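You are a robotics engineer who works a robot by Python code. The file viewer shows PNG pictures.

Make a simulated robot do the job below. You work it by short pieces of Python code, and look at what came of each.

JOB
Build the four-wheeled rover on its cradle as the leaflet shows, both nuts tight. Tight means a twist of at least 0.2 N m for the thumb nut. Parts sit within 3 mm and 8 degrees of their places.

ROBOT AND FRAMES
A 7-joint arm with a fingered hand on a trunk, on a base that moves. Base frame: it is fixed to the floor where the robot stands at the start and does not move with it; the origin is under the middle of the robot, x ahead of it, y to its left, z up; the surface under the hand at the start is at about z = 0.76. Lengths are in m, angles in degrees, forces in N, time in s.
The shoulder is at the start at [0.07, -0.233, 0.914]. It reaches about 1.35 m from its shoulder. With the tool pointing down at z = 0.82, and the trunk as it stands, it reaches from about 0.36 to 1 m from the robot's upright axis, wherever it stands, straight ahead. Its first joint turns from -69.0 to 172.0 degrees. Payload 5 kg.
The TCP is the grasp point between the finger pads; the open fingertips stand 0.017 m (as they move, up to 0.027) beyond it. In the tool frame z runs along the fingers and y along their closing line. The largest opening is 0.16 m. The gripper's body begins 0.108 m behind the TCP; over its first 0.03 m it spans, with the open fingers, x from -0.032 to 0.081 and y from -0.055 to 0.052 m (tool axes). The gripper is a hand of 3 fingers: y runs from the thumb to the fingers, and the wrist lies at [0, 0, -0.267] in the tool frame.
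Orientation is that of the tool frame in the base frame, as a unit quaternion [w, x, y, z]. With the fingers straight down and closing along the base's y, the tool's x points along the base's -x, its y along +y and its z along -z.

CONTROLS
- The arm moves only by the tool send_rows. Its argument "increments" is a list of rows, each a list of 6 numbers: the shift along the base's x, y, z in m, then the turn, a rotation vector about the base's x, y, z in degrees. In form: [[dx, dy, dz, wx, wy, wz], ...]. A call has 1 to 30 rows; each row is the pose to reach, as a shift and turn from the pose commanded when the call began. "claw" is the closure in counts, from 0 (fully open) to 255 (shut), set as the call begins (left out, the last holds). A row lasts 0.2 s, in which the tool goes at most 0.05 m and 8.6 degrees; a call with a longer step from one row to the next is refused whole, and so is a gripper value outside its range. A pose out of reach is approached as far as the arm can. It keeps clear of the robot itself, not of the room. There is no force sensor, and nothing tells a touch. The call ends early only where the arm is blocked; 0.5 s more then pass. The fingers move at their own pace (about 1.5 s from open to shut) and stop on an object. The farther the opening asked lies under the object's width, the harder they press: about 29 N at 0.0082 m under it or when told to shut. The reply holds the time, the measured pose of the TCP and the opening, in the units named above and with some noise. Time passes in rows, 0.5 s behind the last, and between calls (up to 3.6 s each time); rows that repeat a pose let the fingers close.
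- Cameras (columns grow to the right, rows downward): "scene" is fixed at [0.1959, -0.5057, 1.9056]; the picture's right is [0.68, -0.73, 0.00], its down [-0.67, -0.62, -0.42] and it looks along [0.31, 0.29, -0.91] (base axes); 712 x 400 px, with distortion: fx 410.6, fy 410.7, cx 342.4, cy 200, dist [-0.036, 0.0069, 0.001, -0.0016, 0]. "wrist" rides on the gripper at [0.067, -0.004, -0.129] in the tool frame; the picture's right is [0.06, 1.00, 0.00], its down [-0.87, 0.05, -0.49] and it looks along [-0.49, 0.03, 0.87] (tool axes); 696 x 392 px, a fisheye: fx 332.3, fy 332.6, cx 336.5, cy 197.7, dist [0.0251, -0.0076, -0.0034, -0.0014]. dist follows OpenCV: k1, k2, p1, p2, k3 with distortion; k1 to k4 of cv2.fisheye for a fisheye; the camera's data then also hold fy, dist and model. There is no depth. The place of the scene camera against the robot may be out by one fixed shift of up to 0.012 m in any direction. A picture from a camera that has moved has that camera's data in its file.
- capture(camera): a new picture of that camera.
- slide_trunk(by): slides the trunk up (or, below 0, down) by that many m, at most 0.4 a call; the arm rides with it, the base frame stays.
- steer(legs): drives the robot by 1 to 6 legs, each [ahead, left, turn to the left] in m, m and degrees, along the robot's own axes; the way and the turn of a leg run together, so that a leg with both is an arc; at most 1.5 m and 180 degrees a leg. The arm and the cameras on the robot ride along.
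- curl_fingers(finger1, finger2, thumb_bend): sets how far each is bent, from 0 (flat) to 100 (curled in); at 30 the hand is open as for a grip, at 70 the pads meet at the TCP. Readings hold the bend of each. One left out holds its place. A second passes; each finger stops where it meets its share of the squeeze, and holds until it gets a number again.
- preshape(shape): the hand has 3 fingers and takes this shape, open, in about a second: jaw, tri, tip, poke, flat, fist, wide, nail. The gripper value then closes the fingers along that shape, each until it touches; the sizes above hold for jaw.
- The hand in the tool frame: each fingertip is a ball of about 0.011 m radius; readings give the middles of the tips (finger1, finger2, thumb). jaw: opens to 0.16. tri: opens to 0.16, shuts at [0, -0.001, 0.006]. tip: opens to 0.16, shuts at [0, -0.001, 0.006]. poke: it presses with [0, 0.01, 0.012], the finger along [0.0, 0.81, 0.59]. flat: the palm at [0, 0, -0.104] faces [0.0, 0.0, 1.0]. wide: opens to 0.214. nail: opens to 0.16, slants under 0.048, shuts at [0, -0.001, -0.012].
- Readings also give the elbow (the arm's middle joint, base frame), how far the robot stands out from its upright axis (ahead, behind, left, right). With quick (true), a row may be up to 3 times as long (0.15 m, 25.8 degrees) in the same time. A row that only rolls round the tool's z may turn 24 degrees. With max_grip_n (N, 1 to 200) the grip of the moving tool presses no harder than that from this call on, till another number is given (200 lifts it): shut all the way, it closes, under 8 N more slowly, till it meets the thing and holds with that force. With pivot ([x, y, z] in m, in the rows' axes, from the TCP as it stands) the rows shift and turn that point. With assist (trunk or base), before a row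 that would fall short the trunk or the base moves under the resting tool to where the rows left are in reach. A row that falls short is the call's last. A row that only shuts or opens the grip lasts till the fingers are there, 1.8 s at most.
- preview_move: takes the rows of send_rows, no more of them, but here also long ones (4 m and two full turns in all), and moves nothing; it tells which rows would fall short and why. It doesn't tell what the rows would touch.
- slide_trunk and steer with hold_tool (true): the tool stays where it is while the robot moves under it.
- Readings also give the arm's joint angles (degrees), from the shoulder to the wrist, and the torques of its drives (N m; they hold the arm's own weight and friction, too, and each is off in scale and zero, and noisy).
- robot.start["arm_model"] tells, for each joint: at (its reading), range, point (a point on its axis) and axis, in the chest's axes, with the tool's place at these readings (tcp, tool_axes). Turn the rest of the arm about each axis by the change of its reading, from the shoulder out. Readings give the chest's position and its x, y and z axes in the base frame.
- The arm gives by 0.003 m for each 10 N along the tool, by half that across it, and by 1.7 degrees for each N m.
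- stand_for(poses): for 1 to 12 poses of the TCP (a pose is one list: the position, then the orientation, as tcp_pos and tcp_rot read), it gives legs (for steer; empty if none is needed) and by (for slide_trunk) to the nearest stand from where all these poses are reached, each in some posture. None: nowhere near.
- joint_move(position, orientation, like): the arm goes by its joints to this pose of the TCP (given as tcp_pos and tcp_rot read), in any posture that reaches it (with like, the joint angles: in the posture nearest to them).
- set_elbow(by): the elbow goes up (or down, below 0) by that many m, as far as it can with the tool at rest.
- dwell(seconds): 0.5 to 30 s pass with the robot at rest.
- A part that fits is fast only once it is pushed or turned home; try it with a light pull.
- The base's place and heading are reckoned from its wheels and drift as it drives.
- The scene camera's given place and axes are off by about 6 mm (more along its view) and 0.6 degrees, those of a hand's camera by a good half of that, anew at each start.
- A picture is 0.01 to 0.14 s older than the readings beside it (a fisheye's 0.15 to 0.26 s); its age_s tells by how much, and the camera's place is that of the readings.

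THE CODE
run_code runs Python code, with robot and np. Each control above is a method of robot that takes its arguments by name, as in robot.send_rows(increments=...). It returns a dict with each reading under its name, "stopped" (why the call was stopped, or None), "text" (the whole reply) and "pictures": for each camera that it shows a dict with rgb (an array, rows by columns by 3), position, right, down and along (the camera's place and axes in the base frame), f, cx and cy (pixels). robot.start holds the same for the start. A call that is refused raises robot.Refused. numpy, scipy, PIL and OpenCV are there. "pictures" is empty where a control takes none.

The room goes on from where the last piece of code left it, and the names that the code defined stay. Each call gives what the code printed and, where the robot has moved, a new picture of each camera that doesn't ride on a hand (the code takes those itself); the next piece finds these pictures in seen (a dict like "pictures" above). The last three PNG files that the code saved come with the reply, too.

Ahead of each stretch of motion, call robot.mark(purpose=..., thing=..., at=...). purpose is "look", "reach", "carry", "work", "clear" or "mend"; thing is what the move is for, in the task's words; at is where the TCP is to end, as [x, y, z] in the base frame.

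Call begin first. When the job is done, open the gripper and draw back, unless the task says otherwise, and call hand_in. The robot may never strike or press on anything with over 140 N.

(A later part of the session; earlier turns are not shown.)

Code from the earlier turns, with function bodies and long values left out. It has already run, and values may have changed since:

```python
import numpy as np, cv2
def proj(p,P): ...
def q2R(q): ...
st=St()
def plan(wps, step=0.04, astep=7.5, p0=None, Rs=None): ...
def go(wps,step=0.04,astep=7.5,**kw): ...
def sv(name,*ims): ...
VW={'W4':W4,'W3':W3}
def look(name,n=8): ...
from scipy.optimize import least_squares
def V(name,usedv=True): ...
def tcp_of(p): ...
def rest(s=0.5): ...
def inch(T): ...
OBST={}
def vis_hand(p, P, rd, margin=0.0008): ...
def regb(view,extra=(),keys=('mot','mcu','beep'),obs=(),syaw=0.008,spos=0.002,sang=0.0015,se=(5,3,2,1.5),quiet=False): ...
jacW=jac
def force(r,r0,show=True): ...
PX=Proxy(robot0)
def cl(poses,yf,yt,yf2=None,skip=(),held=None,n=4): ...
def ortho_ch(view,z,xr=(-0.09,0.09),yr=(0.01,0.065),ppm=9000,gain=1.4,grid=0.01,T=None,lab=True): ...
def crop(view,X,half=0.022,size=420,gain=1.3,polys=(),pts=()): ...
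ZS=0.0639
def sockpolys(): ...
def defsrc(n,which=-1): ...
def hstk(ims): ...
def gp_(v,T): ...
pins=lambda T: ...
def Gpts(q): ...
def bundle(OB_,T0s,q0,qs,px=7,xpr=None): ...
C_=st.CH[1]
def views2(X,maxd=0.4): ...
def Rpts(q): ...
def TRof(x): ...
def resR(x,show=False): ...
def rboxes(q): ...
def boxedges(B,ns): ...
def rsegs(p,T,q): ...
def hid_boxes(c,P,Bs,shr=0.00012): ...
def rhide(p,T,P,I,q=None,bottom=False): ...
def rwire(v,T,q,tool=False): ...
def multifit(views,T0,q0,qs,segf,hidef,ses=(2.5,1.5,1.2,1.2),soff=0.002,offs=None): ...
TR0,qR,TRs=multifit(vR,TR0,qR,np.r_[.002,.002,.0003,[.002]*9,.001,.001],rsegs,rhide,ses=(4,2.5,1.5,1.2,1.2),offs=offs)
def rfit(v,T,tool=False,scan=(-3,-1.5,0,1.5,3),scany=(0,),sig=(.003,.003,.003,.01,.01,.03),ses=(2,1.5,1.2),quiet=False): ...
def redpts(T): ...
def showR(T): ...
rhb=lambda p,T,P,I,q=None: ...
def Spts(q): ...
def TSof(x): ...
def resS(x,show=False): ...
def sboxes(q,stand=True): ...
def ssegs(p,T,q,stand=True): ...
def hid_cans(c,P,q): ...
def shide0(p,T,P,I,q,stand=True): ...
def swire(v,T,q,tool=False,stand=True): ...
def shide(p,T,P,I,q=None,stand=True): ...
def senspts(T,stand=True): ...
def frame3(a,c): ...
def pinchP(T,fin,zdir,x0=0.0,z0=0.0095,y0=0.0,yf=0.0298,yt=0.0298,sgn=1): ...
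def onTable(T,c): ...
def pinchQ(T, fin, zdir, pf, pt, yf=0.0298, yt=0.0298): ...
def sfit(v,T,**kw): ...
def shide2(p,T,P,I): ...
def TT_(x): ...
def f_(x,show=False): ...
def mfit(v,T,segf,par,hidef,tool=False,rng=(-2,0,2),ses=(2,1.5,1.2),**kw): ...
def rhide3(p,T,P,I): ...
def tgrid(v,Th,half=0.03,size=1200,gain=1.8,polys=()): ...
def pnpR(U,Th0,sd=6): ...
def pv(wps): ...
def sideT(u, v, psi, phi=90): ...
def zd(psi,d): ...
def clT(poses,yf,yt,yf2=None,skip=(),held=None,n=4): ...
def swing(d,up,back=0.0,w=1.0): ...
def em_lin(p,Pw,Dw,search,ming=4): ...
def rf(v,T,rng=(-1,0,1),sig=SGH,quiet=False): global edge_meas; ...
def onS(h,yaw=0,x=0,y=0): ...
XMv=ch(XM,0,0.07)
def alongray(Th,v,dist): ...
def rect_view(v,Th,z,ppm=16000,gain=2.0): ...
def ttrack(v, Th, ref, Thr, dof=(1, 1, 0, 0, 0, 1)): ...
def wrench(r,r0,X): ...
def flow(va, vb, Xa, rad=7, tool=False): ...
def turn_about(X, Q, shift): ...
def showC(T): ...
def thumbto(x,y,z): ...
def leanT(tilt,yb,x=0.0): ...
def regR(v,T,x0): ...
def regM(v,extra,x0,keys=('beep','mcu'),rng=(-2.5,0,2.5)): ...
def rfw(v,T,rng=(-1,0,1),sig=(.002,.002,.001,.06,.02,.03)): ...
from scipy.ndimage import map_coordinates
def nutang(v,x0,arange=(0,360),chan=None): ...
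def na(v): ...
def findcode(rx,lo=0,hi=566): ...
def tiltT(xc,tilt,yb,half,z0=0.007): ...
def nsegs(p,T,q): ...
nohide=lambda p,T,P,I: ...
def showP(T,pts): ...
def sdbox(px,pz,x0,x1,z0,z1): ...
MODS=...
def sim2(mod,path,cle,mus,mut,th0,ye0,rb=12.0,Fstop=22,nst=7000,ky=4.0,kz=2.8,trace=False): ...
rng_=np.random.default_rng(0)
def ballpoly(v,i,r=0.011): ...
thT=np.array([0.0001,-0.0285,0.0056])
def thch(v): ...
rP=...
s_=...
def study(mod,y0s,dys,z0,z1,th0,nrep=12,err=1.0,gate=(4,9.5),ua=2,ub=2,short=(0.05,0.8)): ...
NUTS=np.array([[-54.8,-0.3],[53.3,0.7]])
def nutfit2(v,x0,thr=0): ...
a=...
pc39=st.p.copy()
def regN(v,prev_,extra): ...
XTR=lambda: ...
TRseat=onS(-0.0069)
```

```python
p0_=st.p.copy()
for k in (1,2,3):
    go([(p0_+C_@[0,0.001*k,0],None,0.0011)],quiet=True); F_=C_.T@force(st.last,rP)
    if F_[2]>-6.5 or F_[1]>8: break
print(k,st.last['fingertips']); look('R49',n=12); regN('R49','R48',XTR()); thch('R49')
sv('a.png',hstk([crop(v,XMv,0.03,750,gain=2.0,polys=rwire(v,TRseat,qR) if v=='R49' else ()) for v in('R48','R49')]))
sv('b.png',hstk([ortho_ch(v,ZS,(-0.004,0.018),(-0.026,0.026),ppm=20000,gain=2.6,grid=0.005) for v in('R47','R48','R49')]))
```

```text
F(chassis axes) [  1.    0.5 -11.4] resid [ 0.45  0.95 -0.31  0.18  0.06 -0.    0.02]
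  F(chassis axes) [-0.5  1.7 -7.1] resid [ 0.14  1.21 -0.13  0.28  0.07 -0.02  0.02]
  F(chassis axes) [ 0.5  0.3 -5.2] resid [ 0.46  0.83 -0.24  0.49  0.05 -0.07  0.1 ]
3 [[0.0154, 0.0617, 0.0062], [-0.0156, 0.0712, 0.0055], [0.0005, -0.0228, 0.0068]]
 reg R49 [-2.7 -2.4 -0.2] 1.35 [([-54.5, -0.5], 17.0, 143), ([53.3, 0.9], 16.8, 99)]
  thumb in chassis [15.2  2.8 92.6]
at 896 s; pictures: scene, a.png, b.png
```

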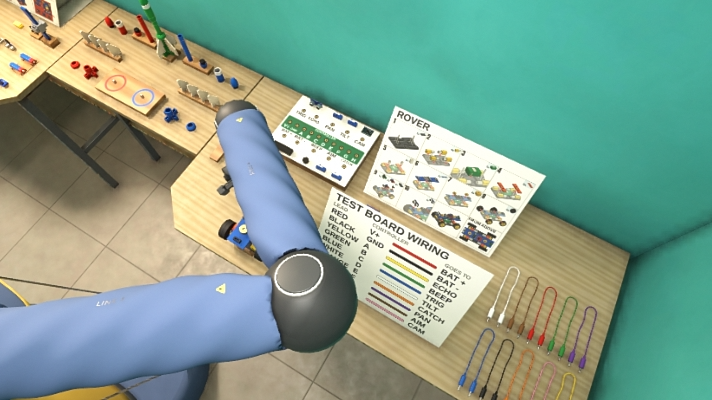

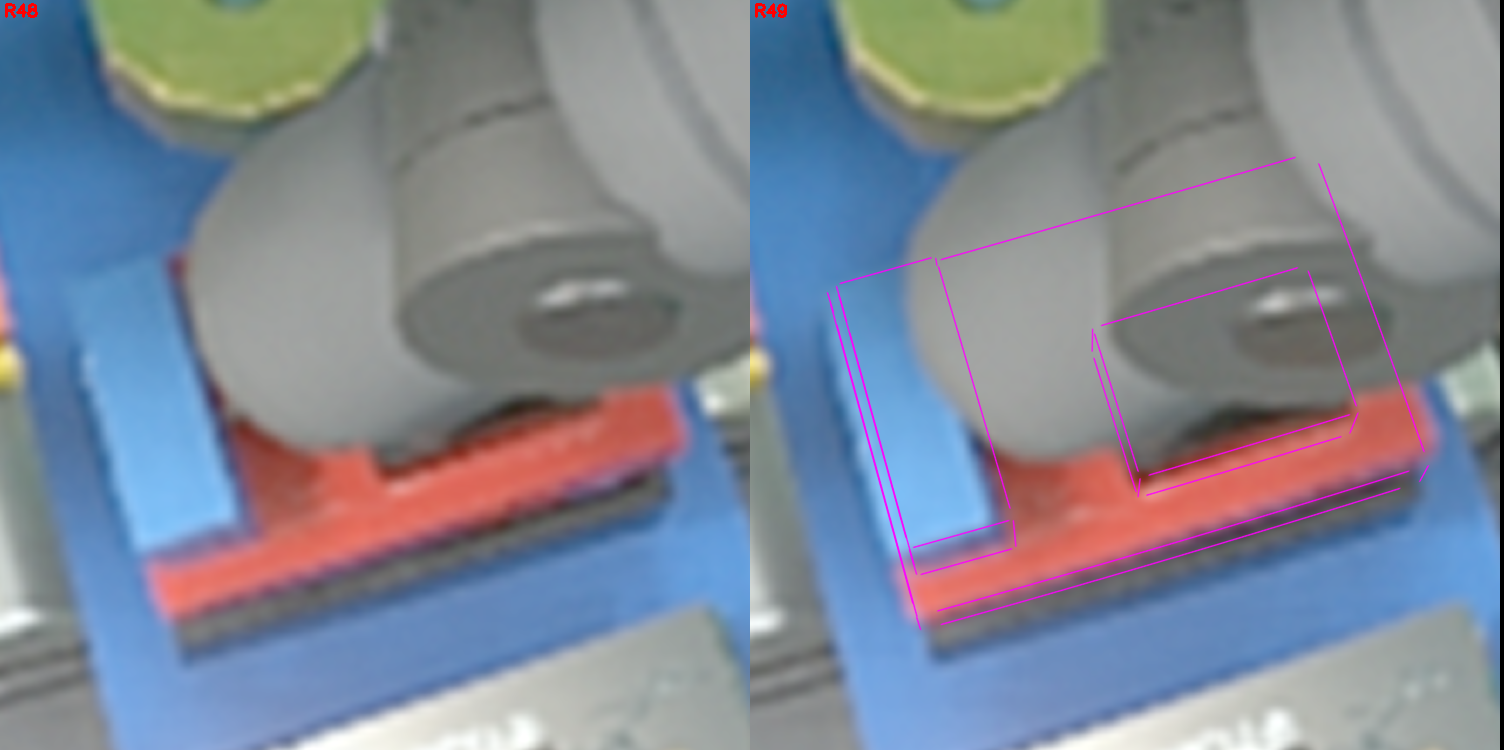

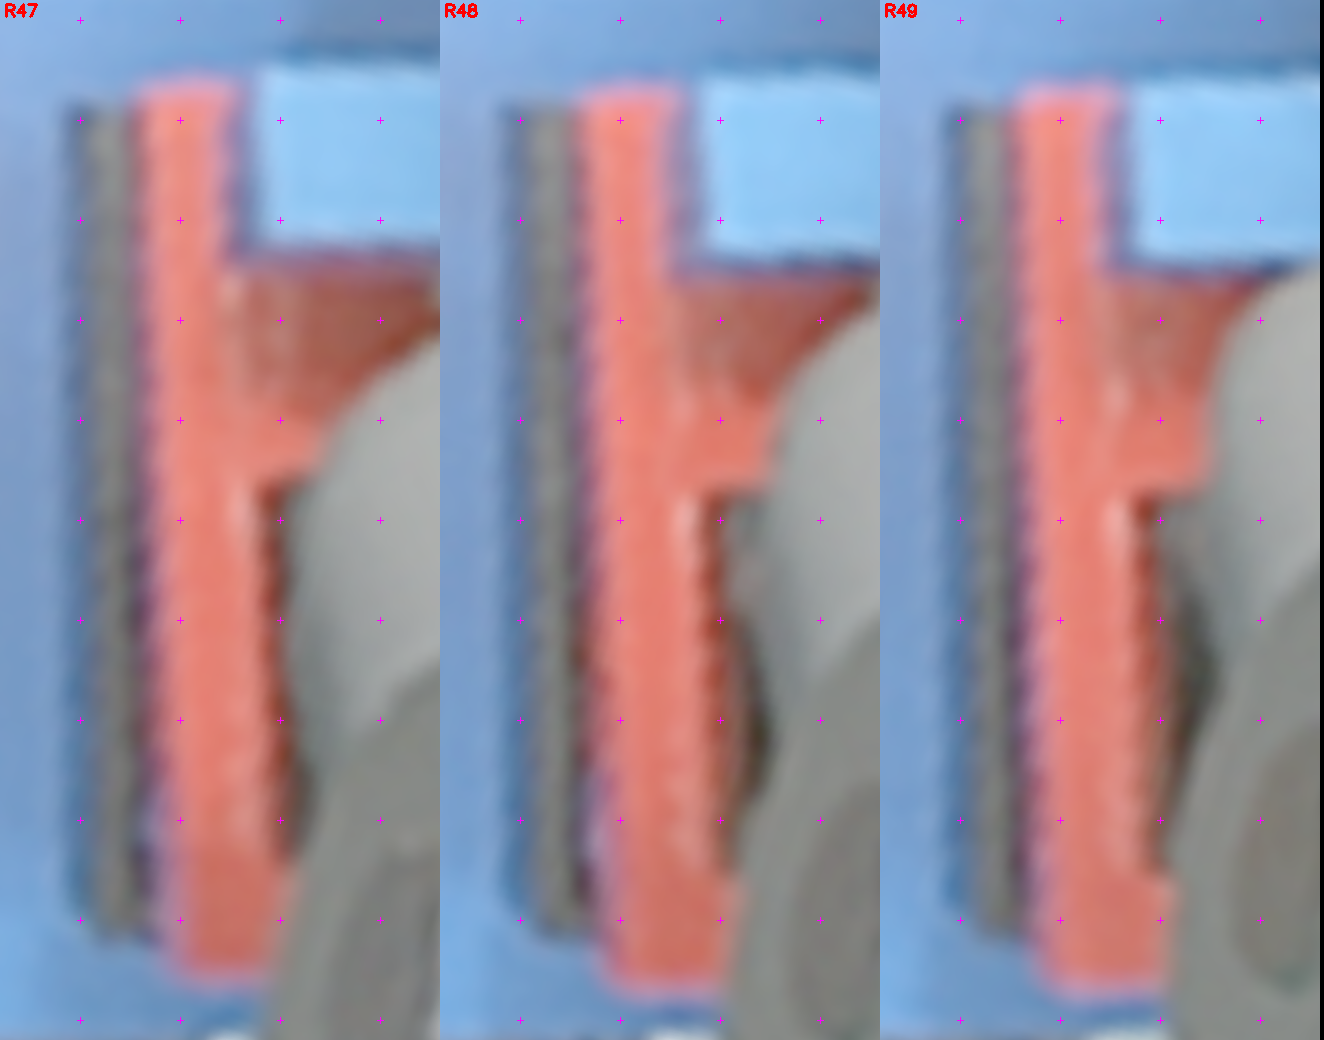

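```python
p0_=st.p.copy()
go([(p0_+C_@[-0.0003,-0.0022,-0.0012],None,0.0013),(p0_+C_@[-0.0005,-0.0034,-0.003],None,0.0012)],quiet=True); F_=C_.T@force(st.last,rP); print(st.last['fingertips'])
for k in (1,2,3):
    if F_[2]<-18.5: break
    go([(p0_+C_@[-0.0005,-0.0034,-0.003-0.0013*k],None,0.0014)],quiet=True); F_=C_.T@force(st.last,rP)
print(k,st.last['fingertips']); look('R50',n=12); regN('R50','R48',XTR()); thch('R50')
sv('a.png',hstk([crop(v,XMv,0.03,750,gain=2.0,polys=rwire(v,TRseat,qR) if v=='R50' else ()) for v in('R49','R50')]))
sv('b.png',hstk([ortho_ch(v,ZS,(-0.004,0.018),(-0.026,0.026),ppm=20000,gain=2.6,grid=0.005) for v in('R48','R49','R50')]))
```

```text
F(chassis axes) [  1.8   4.2 -17.7] resid [ 0.62  0.73 -0.48 -0.26  0.06  0.08  0.02]
[[0.0154, 0.0617, 0.0062], [-0.0156, 0.0712, 0.0055], [-0.0001, -0.0261, 0.0049]]
  F(chassis axes) [  1.9   4.4 -19.6] resid [ 0.33  0.51 -0.26 -0.12  0.04  0.04 -0.01]
2 [[0.0154, 0.0617, 0.0062], [-0.0156, 0.0712, 0.0055], [-0.0001, -0.0261, 0.0049]]
 reg R50 [-2.9  0.4 -2.4] 1.53 [([-54.7, -0.4], 17.0, 141), ([53.2, 0.8], 16.3, 125)]
  thumb in chassis [14.5 -0.4 92.4]
at 898 s; pictures: scene, a.png, b.png
```

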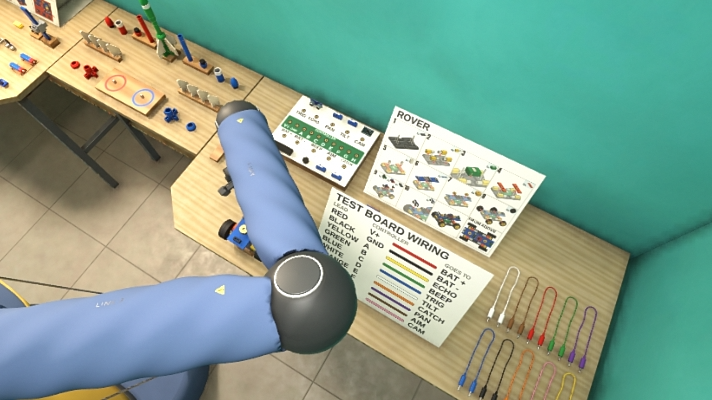

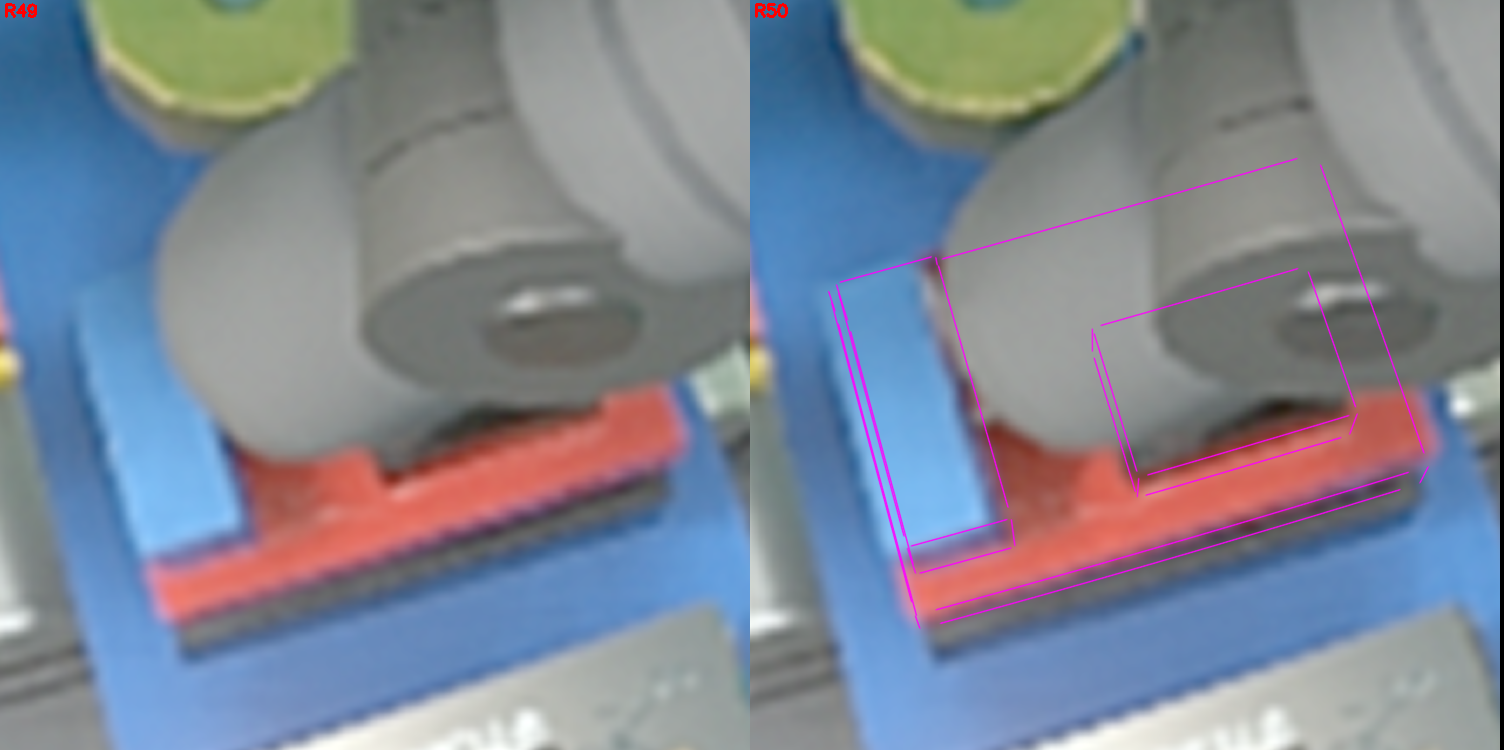

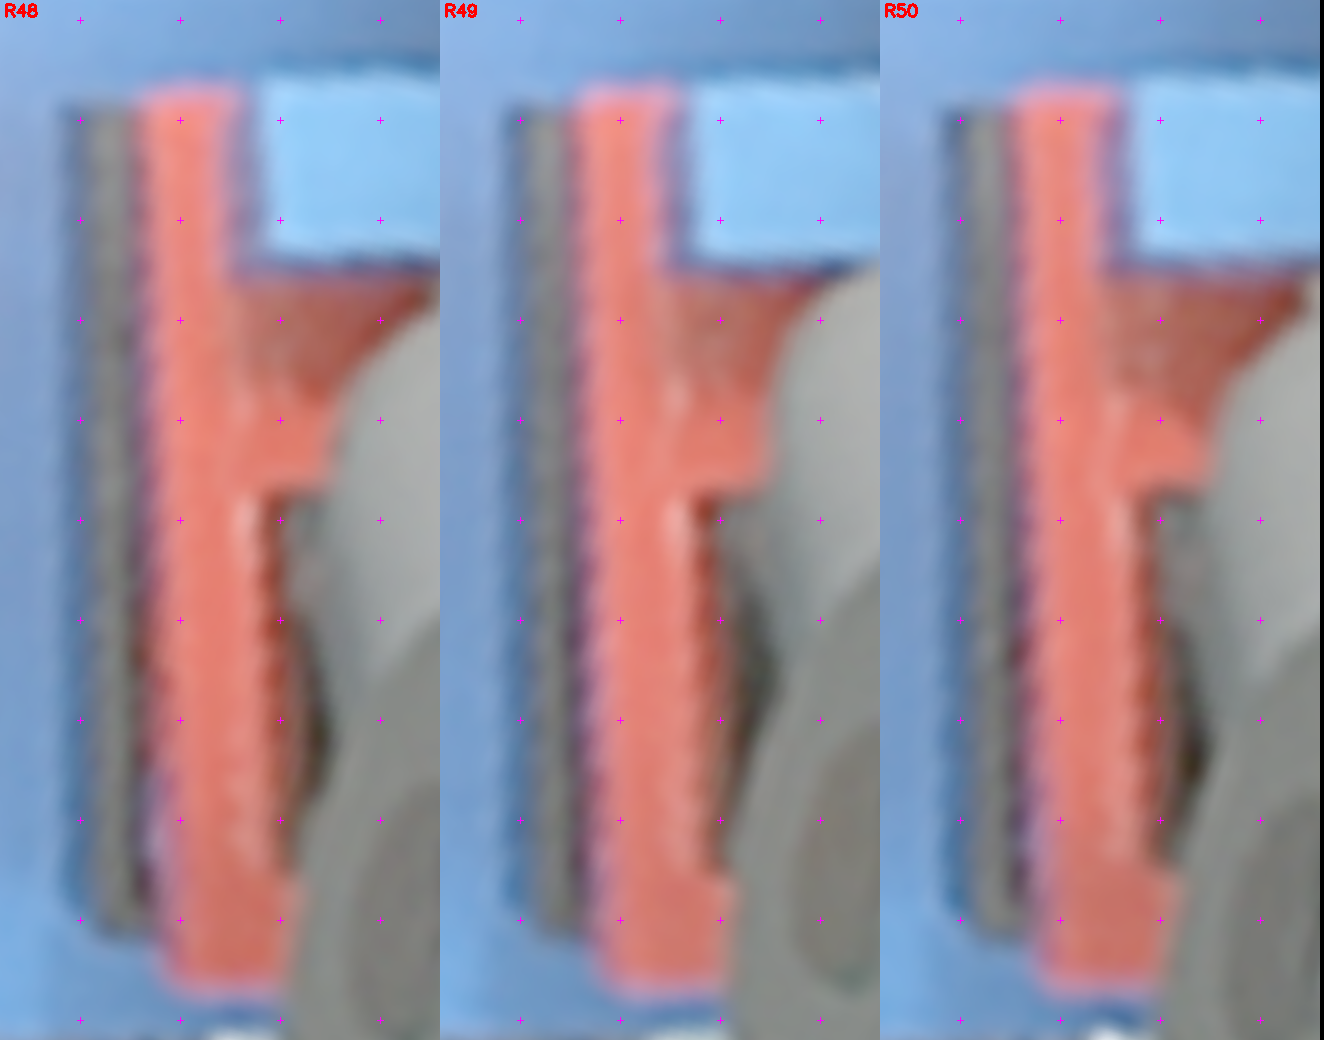

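```python
def fth(r,r0,tip=None,show=True):
    J=jacW(r); d=np.array(r['joint torques'])-np.array(r0['joint torques']); w=1/np.array([.8,.6,.5,.4,.08,.08,.05]); a=q2R(r['tcp_rot'])@(thT if tip is None else tip)+[0,0,-0.011]
    Sx=np.array([[0,-a[2],a[1]],[a[2],0,-a[0]],[-a[1],a[0],0]]); A=(J[:3].T+J[3:].T@Sx)@C_
    F=np.linalg.lstsq(A*w[:,None],d*w,rcond=None)[0]
    if show: print('  Fth',np.round(F,1),'resid',np.round(d-A@F,2))
    return F
for r in st.log[-9:]: print(r['clock'],np.round(C_.T@(np.array(r['tcp_pos'])-r['cp'])*1000,1),r['fingertips'][2],end=''); fth(r,rP)
ims=[ortho_ch(v,ZS,(-0.033,-0.005),(-0.028,0.028),ppm=16000,gain=1.6,grid=0.005) for v in('R47','R50','R32')]
sv('a.png',hstk(ims)); print([np.round(inch((V(v)['position'],np.eye(3)))[0],1) for v in('R47','R50','R32')])
ims=[ortho_ch(k,ZS,xr=(-0.033,-0.005),yr=(-0.028,0.028),ppm=16000,gain=2.6,grid=0.005) for k in('P0','N21','N18')]
sv('b.png',hstk(ims))
```

```text
887.7 [ 1.8 -0.4 -1.7] [0.0001, -0.0285, 0.0056]  Fth [-0.3  0.7 -0.5] resid [ 0.08 -0.44 -0.    0.3  -0.01 -0.03  0.02]
889.2 [ 0.4 -1.9  0.1] [-0.0006, -0.0283, 0.0064]  Fth [-0.5  2.8 -0.9] resid [-0.37  0.88  0.21  0.    0.01  0.01  0.01]
891.5 [ 2.4 -0.4 -1.1] [-0.0008, -0.0281, 0.0052]  Fth [-0.   0.2  0.7] resid [ 0.13  0.44 -0.01  0.39  0.01 -0.03  0.02]
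893.8 [ 2.3 -0.9  2.5] [0.0001, -0.0263, 0.0045]  Fth [  0.9   0.1 -10.8] resid [ 0.2  -0.11 -0.18 -0.37  0.01  0.    0.09]
894.5 [ 3.2 -1.1  4.1] [0.0001, -0.0274, 0.0048]  Fth [  0.7  -0.2 -11.4] resid [ 0.46  0.56 -0.24  0.21  0.02 -0.03  0.07]
895.2 [ 2.4 -1.   2.9] [0.0004, -0.0282, 0.003]  Fth [-0.6  1.2 -7.2] resid [ 0.19  0.91 -0.06  0.4   0.02 -0.02  0.01]
895.9 [ 2.1 -0.3 -0. ] [0.0005, -0.0228, 0.0068]  Fth [ 0.4 -0.  -5.3] resid [ 0.48  0.66 -0.21  0.52  0.02 -0.06  0.13]
897.1 [ 1.4 -1.5  5.8] [-0.0001, -0.0261, 0.0049]  Fth [  1.2   2.9 -17.5] resid [ 0.59 -0.   -0.37 -0.2   0.01 -0.    0.08]
897.6 [ 1.2 -1.8  6.8] [-0.0001, -0.0261, 0.0049]  Fth [  1.3   2.9 -19.4] resid [ 0.26 -0.33 -0.15  0.   -0.   -0.02  0.06]
[array([-38.3,  15.8, 247.9]), array([-36.3,  17.9, 241.4]), array([-37.1, -12.6, 219.2])]
at 898 s; pictures: a.png, b.png
```

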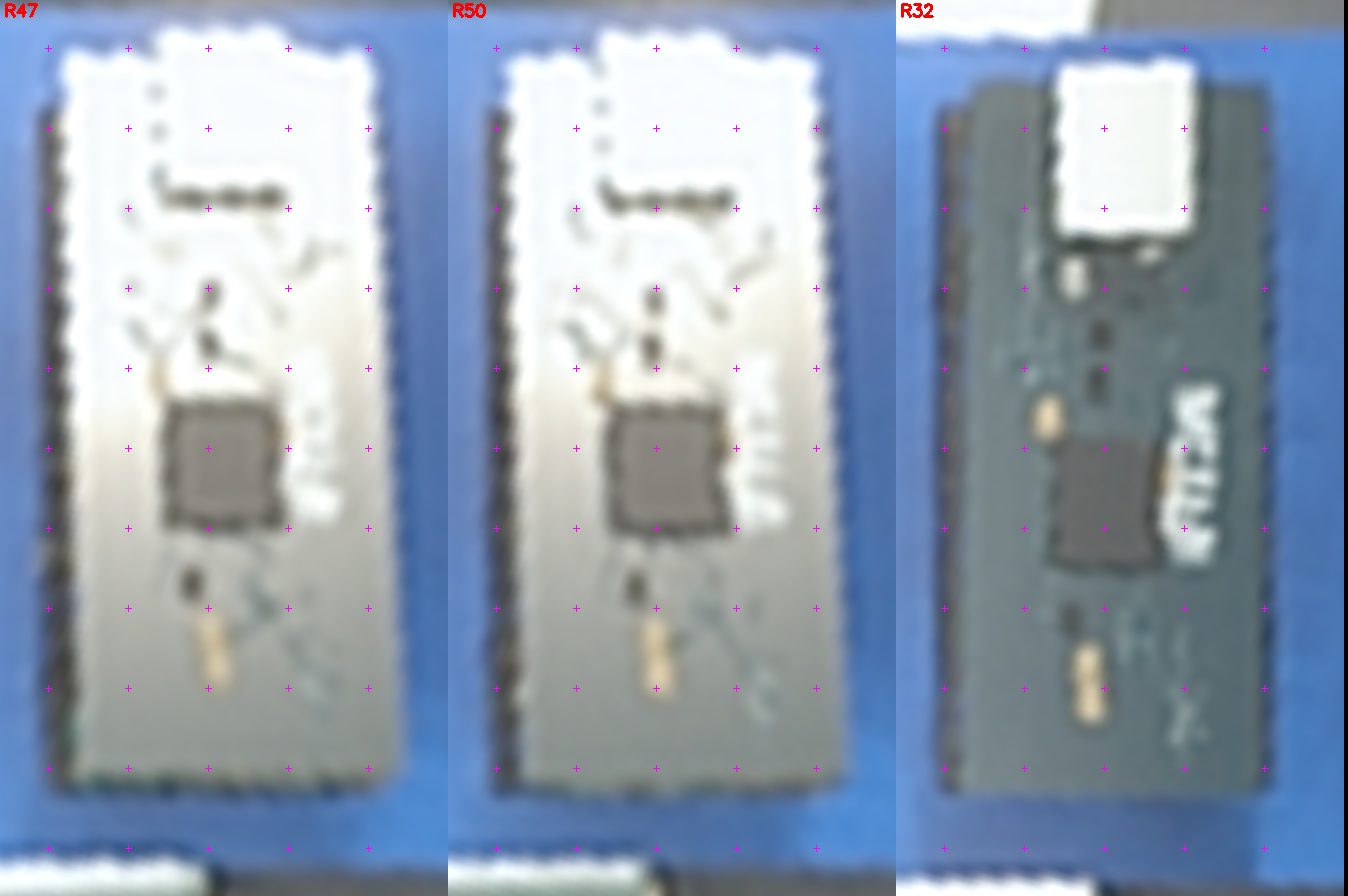

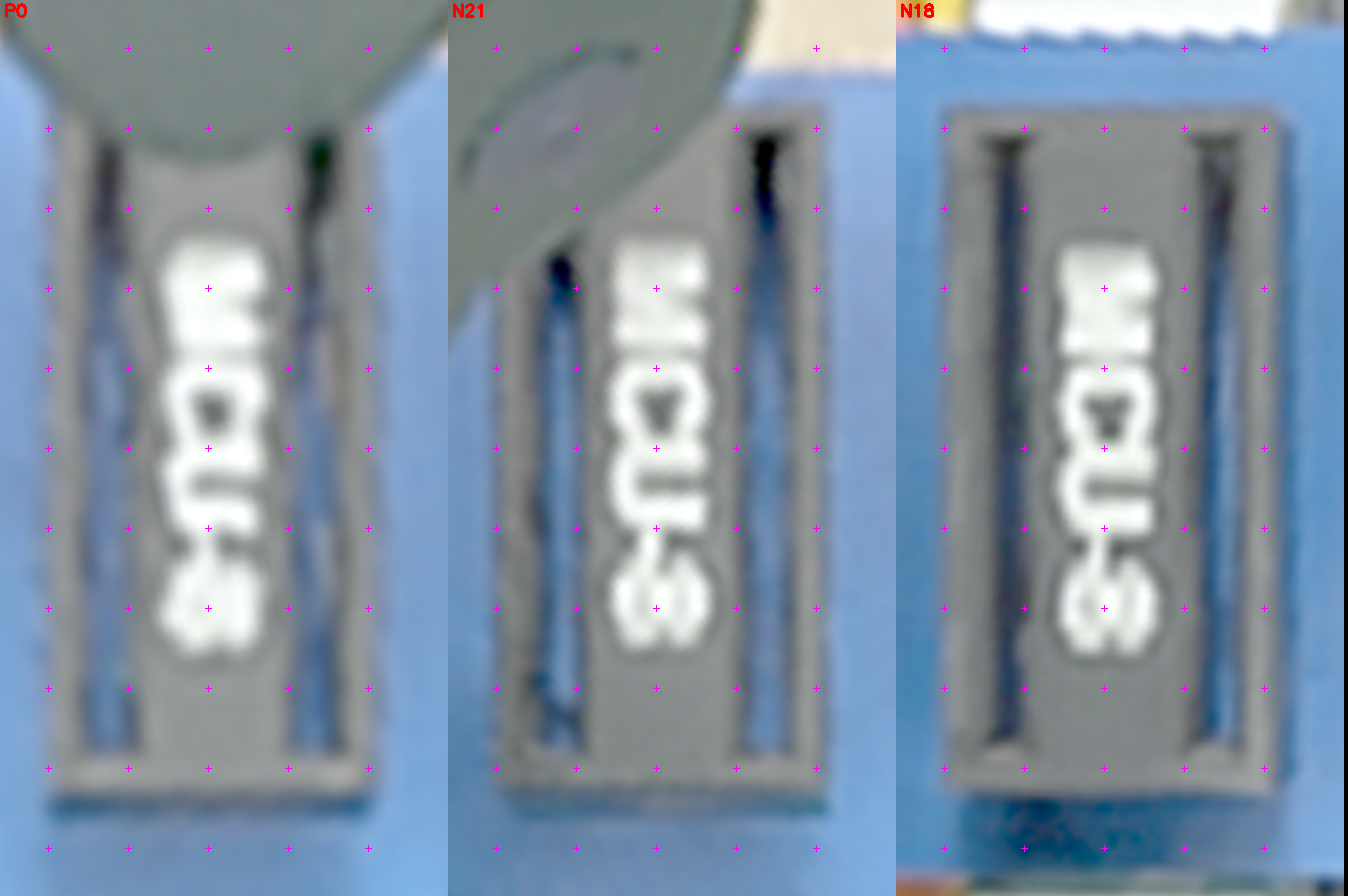

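```python
OBST['red']=redpts(leanT(10.5,20.3))
wps=[(thumbto(14.3,-0.5,97),None,0.006),(thumbto(15.2,-15,98),None,0.014),(thumbto(15.6,-27.5,93.5),None,0.014),(thumbto(15.6,-31,87),None,0.007)]
t47,R47=tcp_of(V('R47')); tips_=st.last['fingertips']
c_=cl(plan([(w_[0]+t47-pc39,None,0.002) for w_ in wps[1:]],p0=wps[0][0]+t47-pc39,Rs=R47),tips_[0][1],0.0285,yf2=tips_[1][1],n=4); print(c_)
if c_[0][1]>0.8:
    PX.mark(purpose='mend',thing='red motor driver module, raised end pushed into its slots',at=thumbto(15.6,-29,82).tolist())
    go(wps,quiet=True); rest(); fth(st.last,rP); look('R51',n=14); rP=st.last; print(rP['fingertips'])
    regN('R51','R47',XTR()); thch('R51')
    Tw=rfw('R51',leanT(10,20.3),rng=(-1,0,1)); showC(Tw)
    sv('a.png',hstk([crop('R51',XMv,0.035,750,gain=2.0,polys=pp) for pp in((),sockpolys()+rwire('R51',Tw,qR)+ballpoly('R51',2,0.012))]))
    sv('b.png',hstk([ortho_ch(v,ZS,(-0.004,0.018),(-0.026,0.026),ppm=20000,gain=2.6,grid=0.005) for v in('R45','R46','R51')]))
```

```text
[('red', 4.2, 'thtip'), ('sock', 14.1, 'thtip'), ('nano', 18.7, 'thtip'), ('pcb', 20.6, 'thtip')]
  Fth [-0.1  0.  -0.7] resid [-0.48 -0.27  0.31  0.22 -0.01 -0.03  0.04]
[[0.0154, 0.0617, 0.0062], [-0.0156, 0.0712, 0.0055], [-0.0001, -0.0275, 0.0057]]
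 reg R51 [-2.4  0.4 -2.7] 1.4 [([-54.8, -0.4], 17.3, 97), ([53.3, 0.8], 15.7, 180)]
  thumb in chassis [ 16.6 -29.5  87.3]
  in tool [ 5.7 -5.8 36.3] yaw -17.0 up [ 8.3 17.2]
 part in chassis (array([15.8, -1.4, 61.9]), array([-9.5 , -0.14, -0.02]))
{'p1': [27.3, 16.1, 58.7], 'p3': [4.4, 16.1, 58.7], 'p2': [27.3, -19.0, 64.6], 'p4': [4.4, -19.0, 64.6], 'bpp': [29.8, 20.5, 65.3], 'bmp': [1.8, 20.5, 65.2], 'bpm': [29.8, -21.0, 72.2], 'bmm': [1.8, -20.9, 72.2], 'tpp': [26.8, 21.8, 79.4], 'com': [15.8, 2.0, 72.2]}
at 900 s; pictures: scene, a.png, b.png
```

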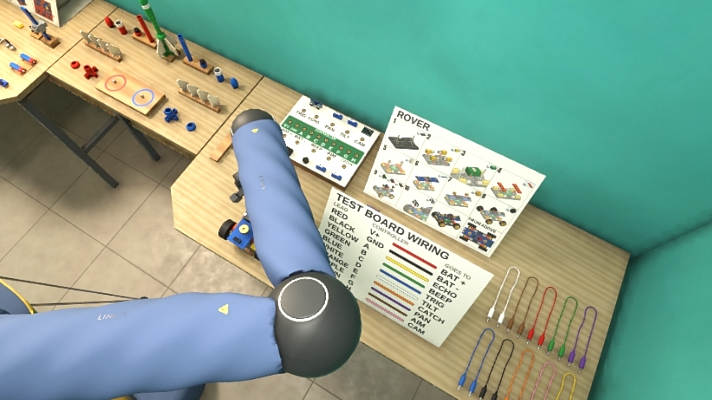

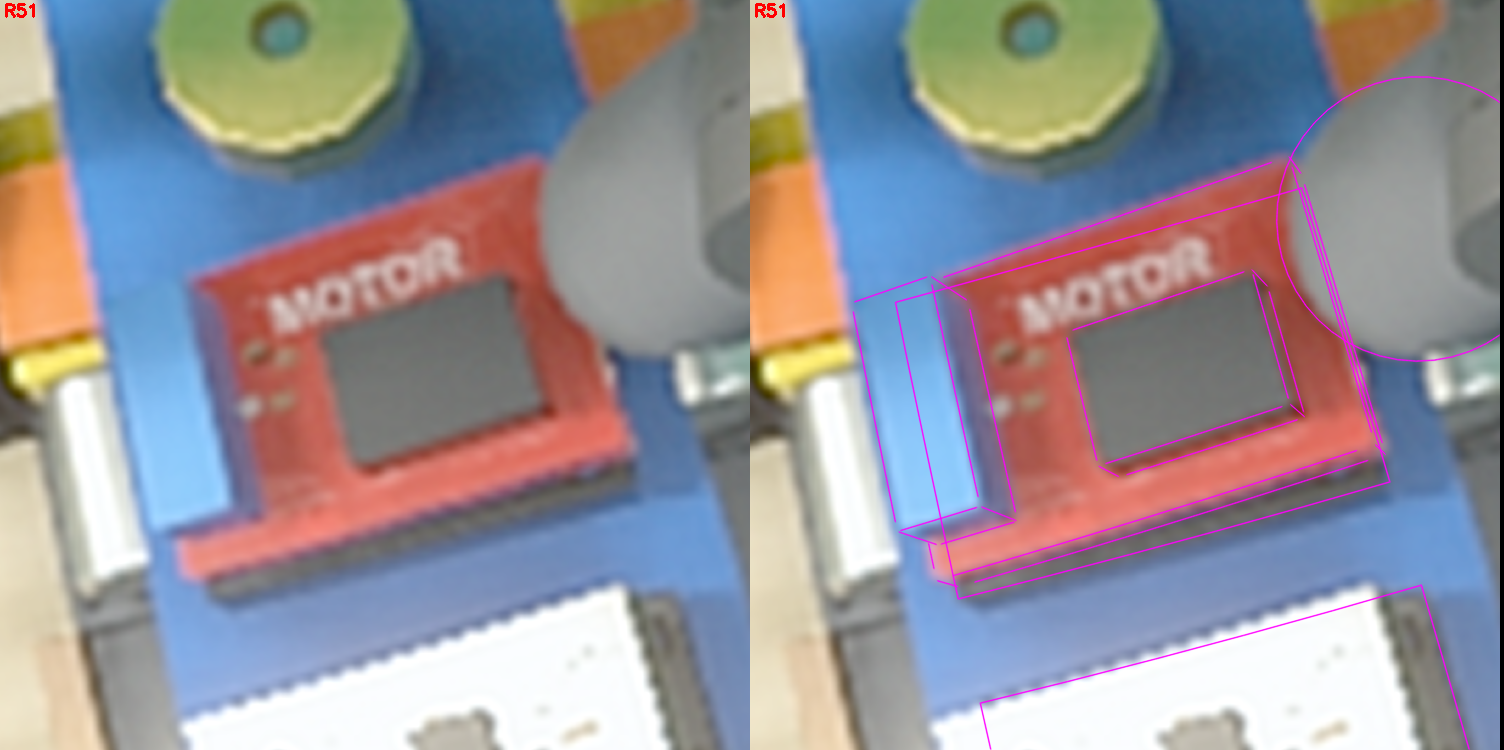

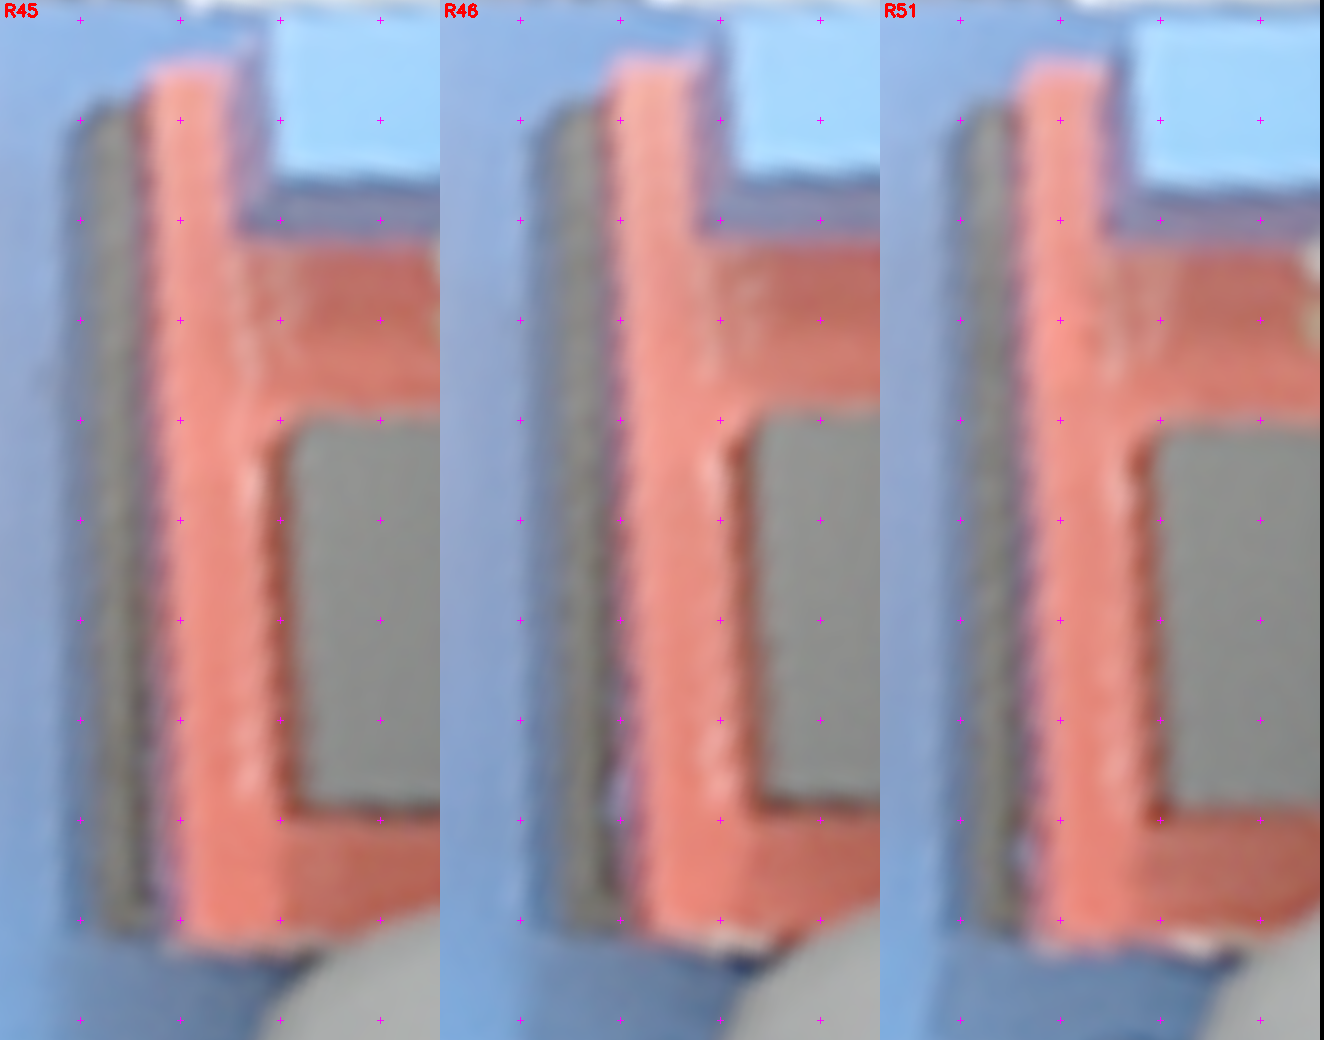

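```python
p0_=st.p.copy(); Fp=0
go([(p0_+C_@[0,0.0016,-0.0024],None,0.0015)],quiet=True); F_=fth(st.last,rP); print(np.round(C_.T@(np.array(st.last['tcp_pos'])-np.array(rP['tcp_pos']))*1000,1))
for k in (1,2,3,4):
    Fp=-F_[2]
    go([(p0_+C_@[0,0.0016+0.0006*k,-0.0024-0.0013*k],None,0.0015)],quiet=True); F_=fth(st.last,rP); print(np.round(C_.T@(np.array(st.last['tcp_pos'])-np.array(rP['tcp_pos']))*1000,1),st.last['fingertips'][2])
    if -F_[2]>13 or F_[1]>9 or (k>1 and -F_[2]<Fp-1.5): break
look('R52',n=12); regN('R52','R51',XTR()); thch('R52')
Tw=rfw('R52',leanT(7,20.6),rng=(-1,0,1),sig=(.002,.002,.002,.1,.02,.03)); showC(Tw)
sv('a.png',hstk([crop('R52',XMv,0.035,750,gain=2.0,polys=pp) for pp in((),sockpolys()+rwire('R52',Tw,qR)+ballpoly('R52',2,0.012))]))
sv('b.png',hstk([ortho_ch(v,ZS,(-0.004,0.018),(-0.026,0.026),ppm=20000,gain=2.6,grid=0.005) for v in('R51','R52')]))
```

```text
Fth [-0.  -0.1  0.6] resid [-0.05  0.19  0.04  0.08  0.01 -0.02  0.06]
[ 0.6  1.5 -1.2]
  Fth [ 0.1  0.2 -0.6] resid [-0.16  0.49  0.13  0.27  0.01 -0.03  0.04]
[ 0.3  1.1 -2.5] [-0.0002, -0.0288, 0.0058]
  Fth [-0.3  1.5 -1.5] resid [ 0.44 -0.07 -0.26 -0.04  0.01 -0.    0.04]
[ 0.6  2.1 -4.6] [-0.0002, -0.0288, 0.0058]
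  Fth [-0.1  2.5 -3.6] resid [ 0.42 -0.04 -0.28 -0.28  0.01  0.02  0.03]
[ 1.1  2.8 -4.6] [-0.0002, -0.0288, 0.0058]
  Fth [-0.5  4.1 -5. ] resid [ 0.39  0.38 -0.17  0.41  0.01 -0.04  0.07]
[ 1.6  2.8 -6.2] [-0.001, -0.0298, 0.0059]
 reg R52 [-2.7 -1.3 -1.1] 1.38 [([-54.8, -0.4], 17.3, 94), ([53.3, 0.8], 16.5, 180)]
  thumb in chassis [ 17.3 -27.3  82.1]
  in tool [ 6.2 -7.  32. ] yaw -17.0 up [ 7.5 14.2]
 part in chassis (array([16.5, -1.2, 60.2]), array([-9.79, -0.57,  0.38]))
{'p1': [27.9, 16.4, 56.9], 'p3': [5.0, 16.3, 56.7], 'p2': [28.0, -18.7, 63.0], 'p4': [5.2, -18.8, 62.8], 'bpp': [30.3, 20.8, 63.5], 'bmp': [2.3, 20.6, 63.2], 'bpm': [30.5, -20.6, 70.7], 'bmm': [2.5, -20.8, 70.4], 'tpp': [27.2, 22.2, 77.6], 'com': [16.4, 2.2, 70.4]}
at 903 s; pictures: scene, a.png, b.png
```

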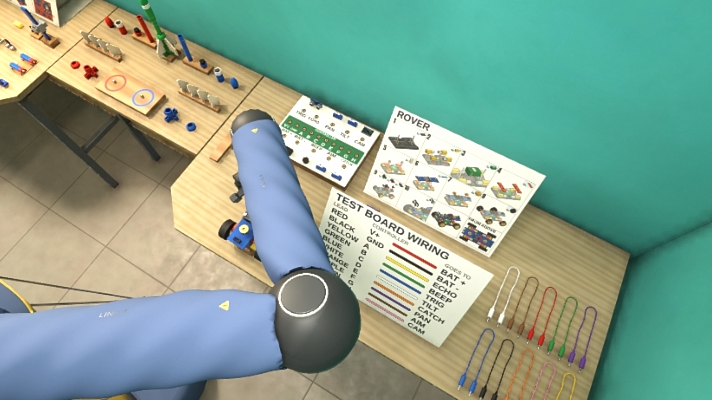

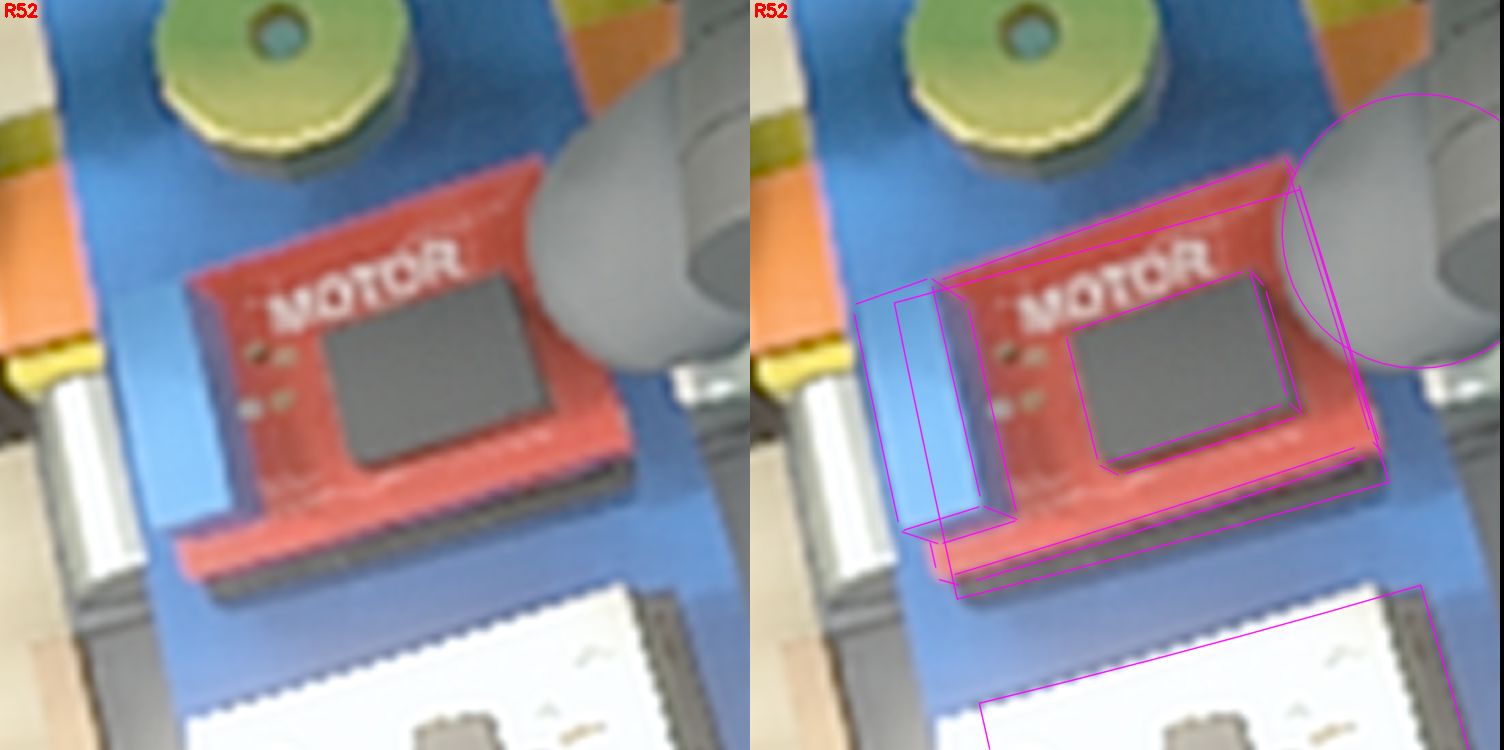

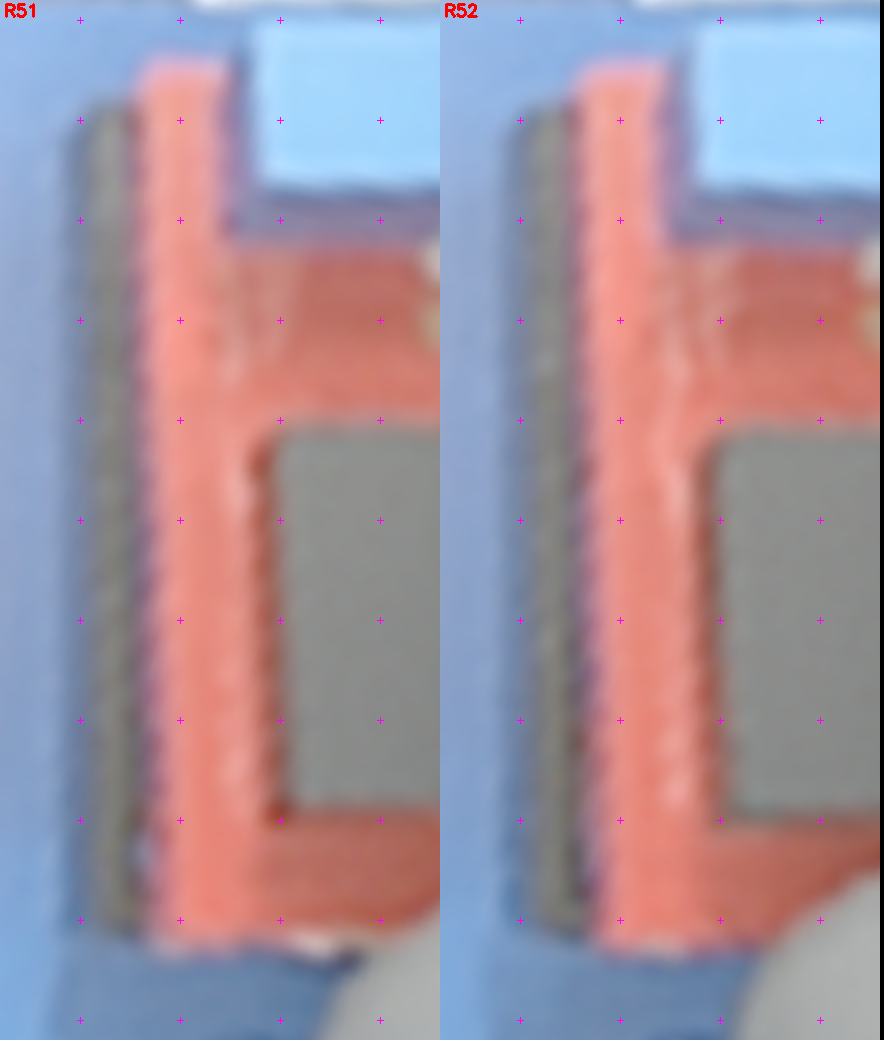

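```python
p0_=st.p.copy()
for k in (1,2,3,4):
    Fp=-F_[2]
    go([(p0_+C_@[-0.0001*k,0.0006*k,-0.0014*k],None,0.0016)],quiet=True); F_=fth(st.last,rP); print(np.round(C_.T@(np.array(st.last['tcp_pos'])-np.array(rP['tcp_pos']))*1000,1),st.last['fingertips'][2])
    if -F_[2]>14 or F_[1]>10 or -F_[2]<Fp-1.5: break
look('R53',n=12); regN('R53','R52',XTR()); thch('R53')
Tw=rfw('R53',leanT(7,20.6),rng=(-1,0,1),sig=(.002,.002,.002,.1,.02,.03)); showC(Tw)
sv('a.png',hstk([crop('R53',XMv,0.035,750,gain=2.0,polys=pp) for pp in((),sockpolys()+rwire('R53',Tw,qR)+ballpoly('R53',2,0.012))]))
sv('b.png',hstk([ortho_ch(v,ZS,(-0.004,0.018),(-0.026,0.026),ppm=20000,gain=2.6,grid=0.005) for v in('R51','R52','R53')]))
```

```text
Fth [ 0.   4.8 -3.8] resid [ 0.27  1.22 -0.06  0.7   0.03 -0.05  0.02]
[ 0.7  2.5 -8.8] [0.0004, -0.0311, 0.0075]
  Fth [-0.4  5.5 -3.3] resid [ 0.21  0.54 -0.06  0.43  0.01 -0.03  0.  ]
[ 0.   3.  -9.7] [0.0005, -0.0319, 0.0068]
  Fth [ 0.1  6.1 -4.5] resid [ 0.38  0.23 -0.19  0.19  0.01 -0.01 -0.  ]
[ -0.    4.1 -10.5] [0.0005, -0.0319, 0.0068]
  Fth [ 0.5  6.8 -5. ] resid [ 0.13  0.5  -0.06  0.16  0.02 -0.03  0.07]
[  0.1   3.7 -12.4] [0.0002, -0.0326, 0.0064]
 reg R53 [-2.5 -0.8 -0.9] 1.06 [([-54.7, -0.4], 17.6, 96), ([53.2, 0.8], 16.6, 180)]
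  thumb in chassis [ 16.3 -26.   76.9]
  in tool [ 5.5 -7.1 26.4] yaw -17.2 up [ 7.6 14. ]
 part in chassis (array([16.3, -1. , 60.6]), array([-9.47, -0.88, -0.36]))
{'p1': [27.9, 16.4, 57.6], 'p3': [5.0, 16.6, 57.2], 'p2': [27.6, -18.7, 63.4], 'p4': [4.7, -18.5, 63.1], 'bpp': [30.4, 20.8, 64.2], 'bmp': [2.4, 20.9, 63.8], 'bpm': [30.0, -20.7, 71.1], 'bmm': [2.0, -20.5, 70.7], 'tpp': [27.2, 22.1, 78.2], 'com': [16.2, 2.3, 70.9]}
at 905 s; pictures: scene, a.png, b.png
```

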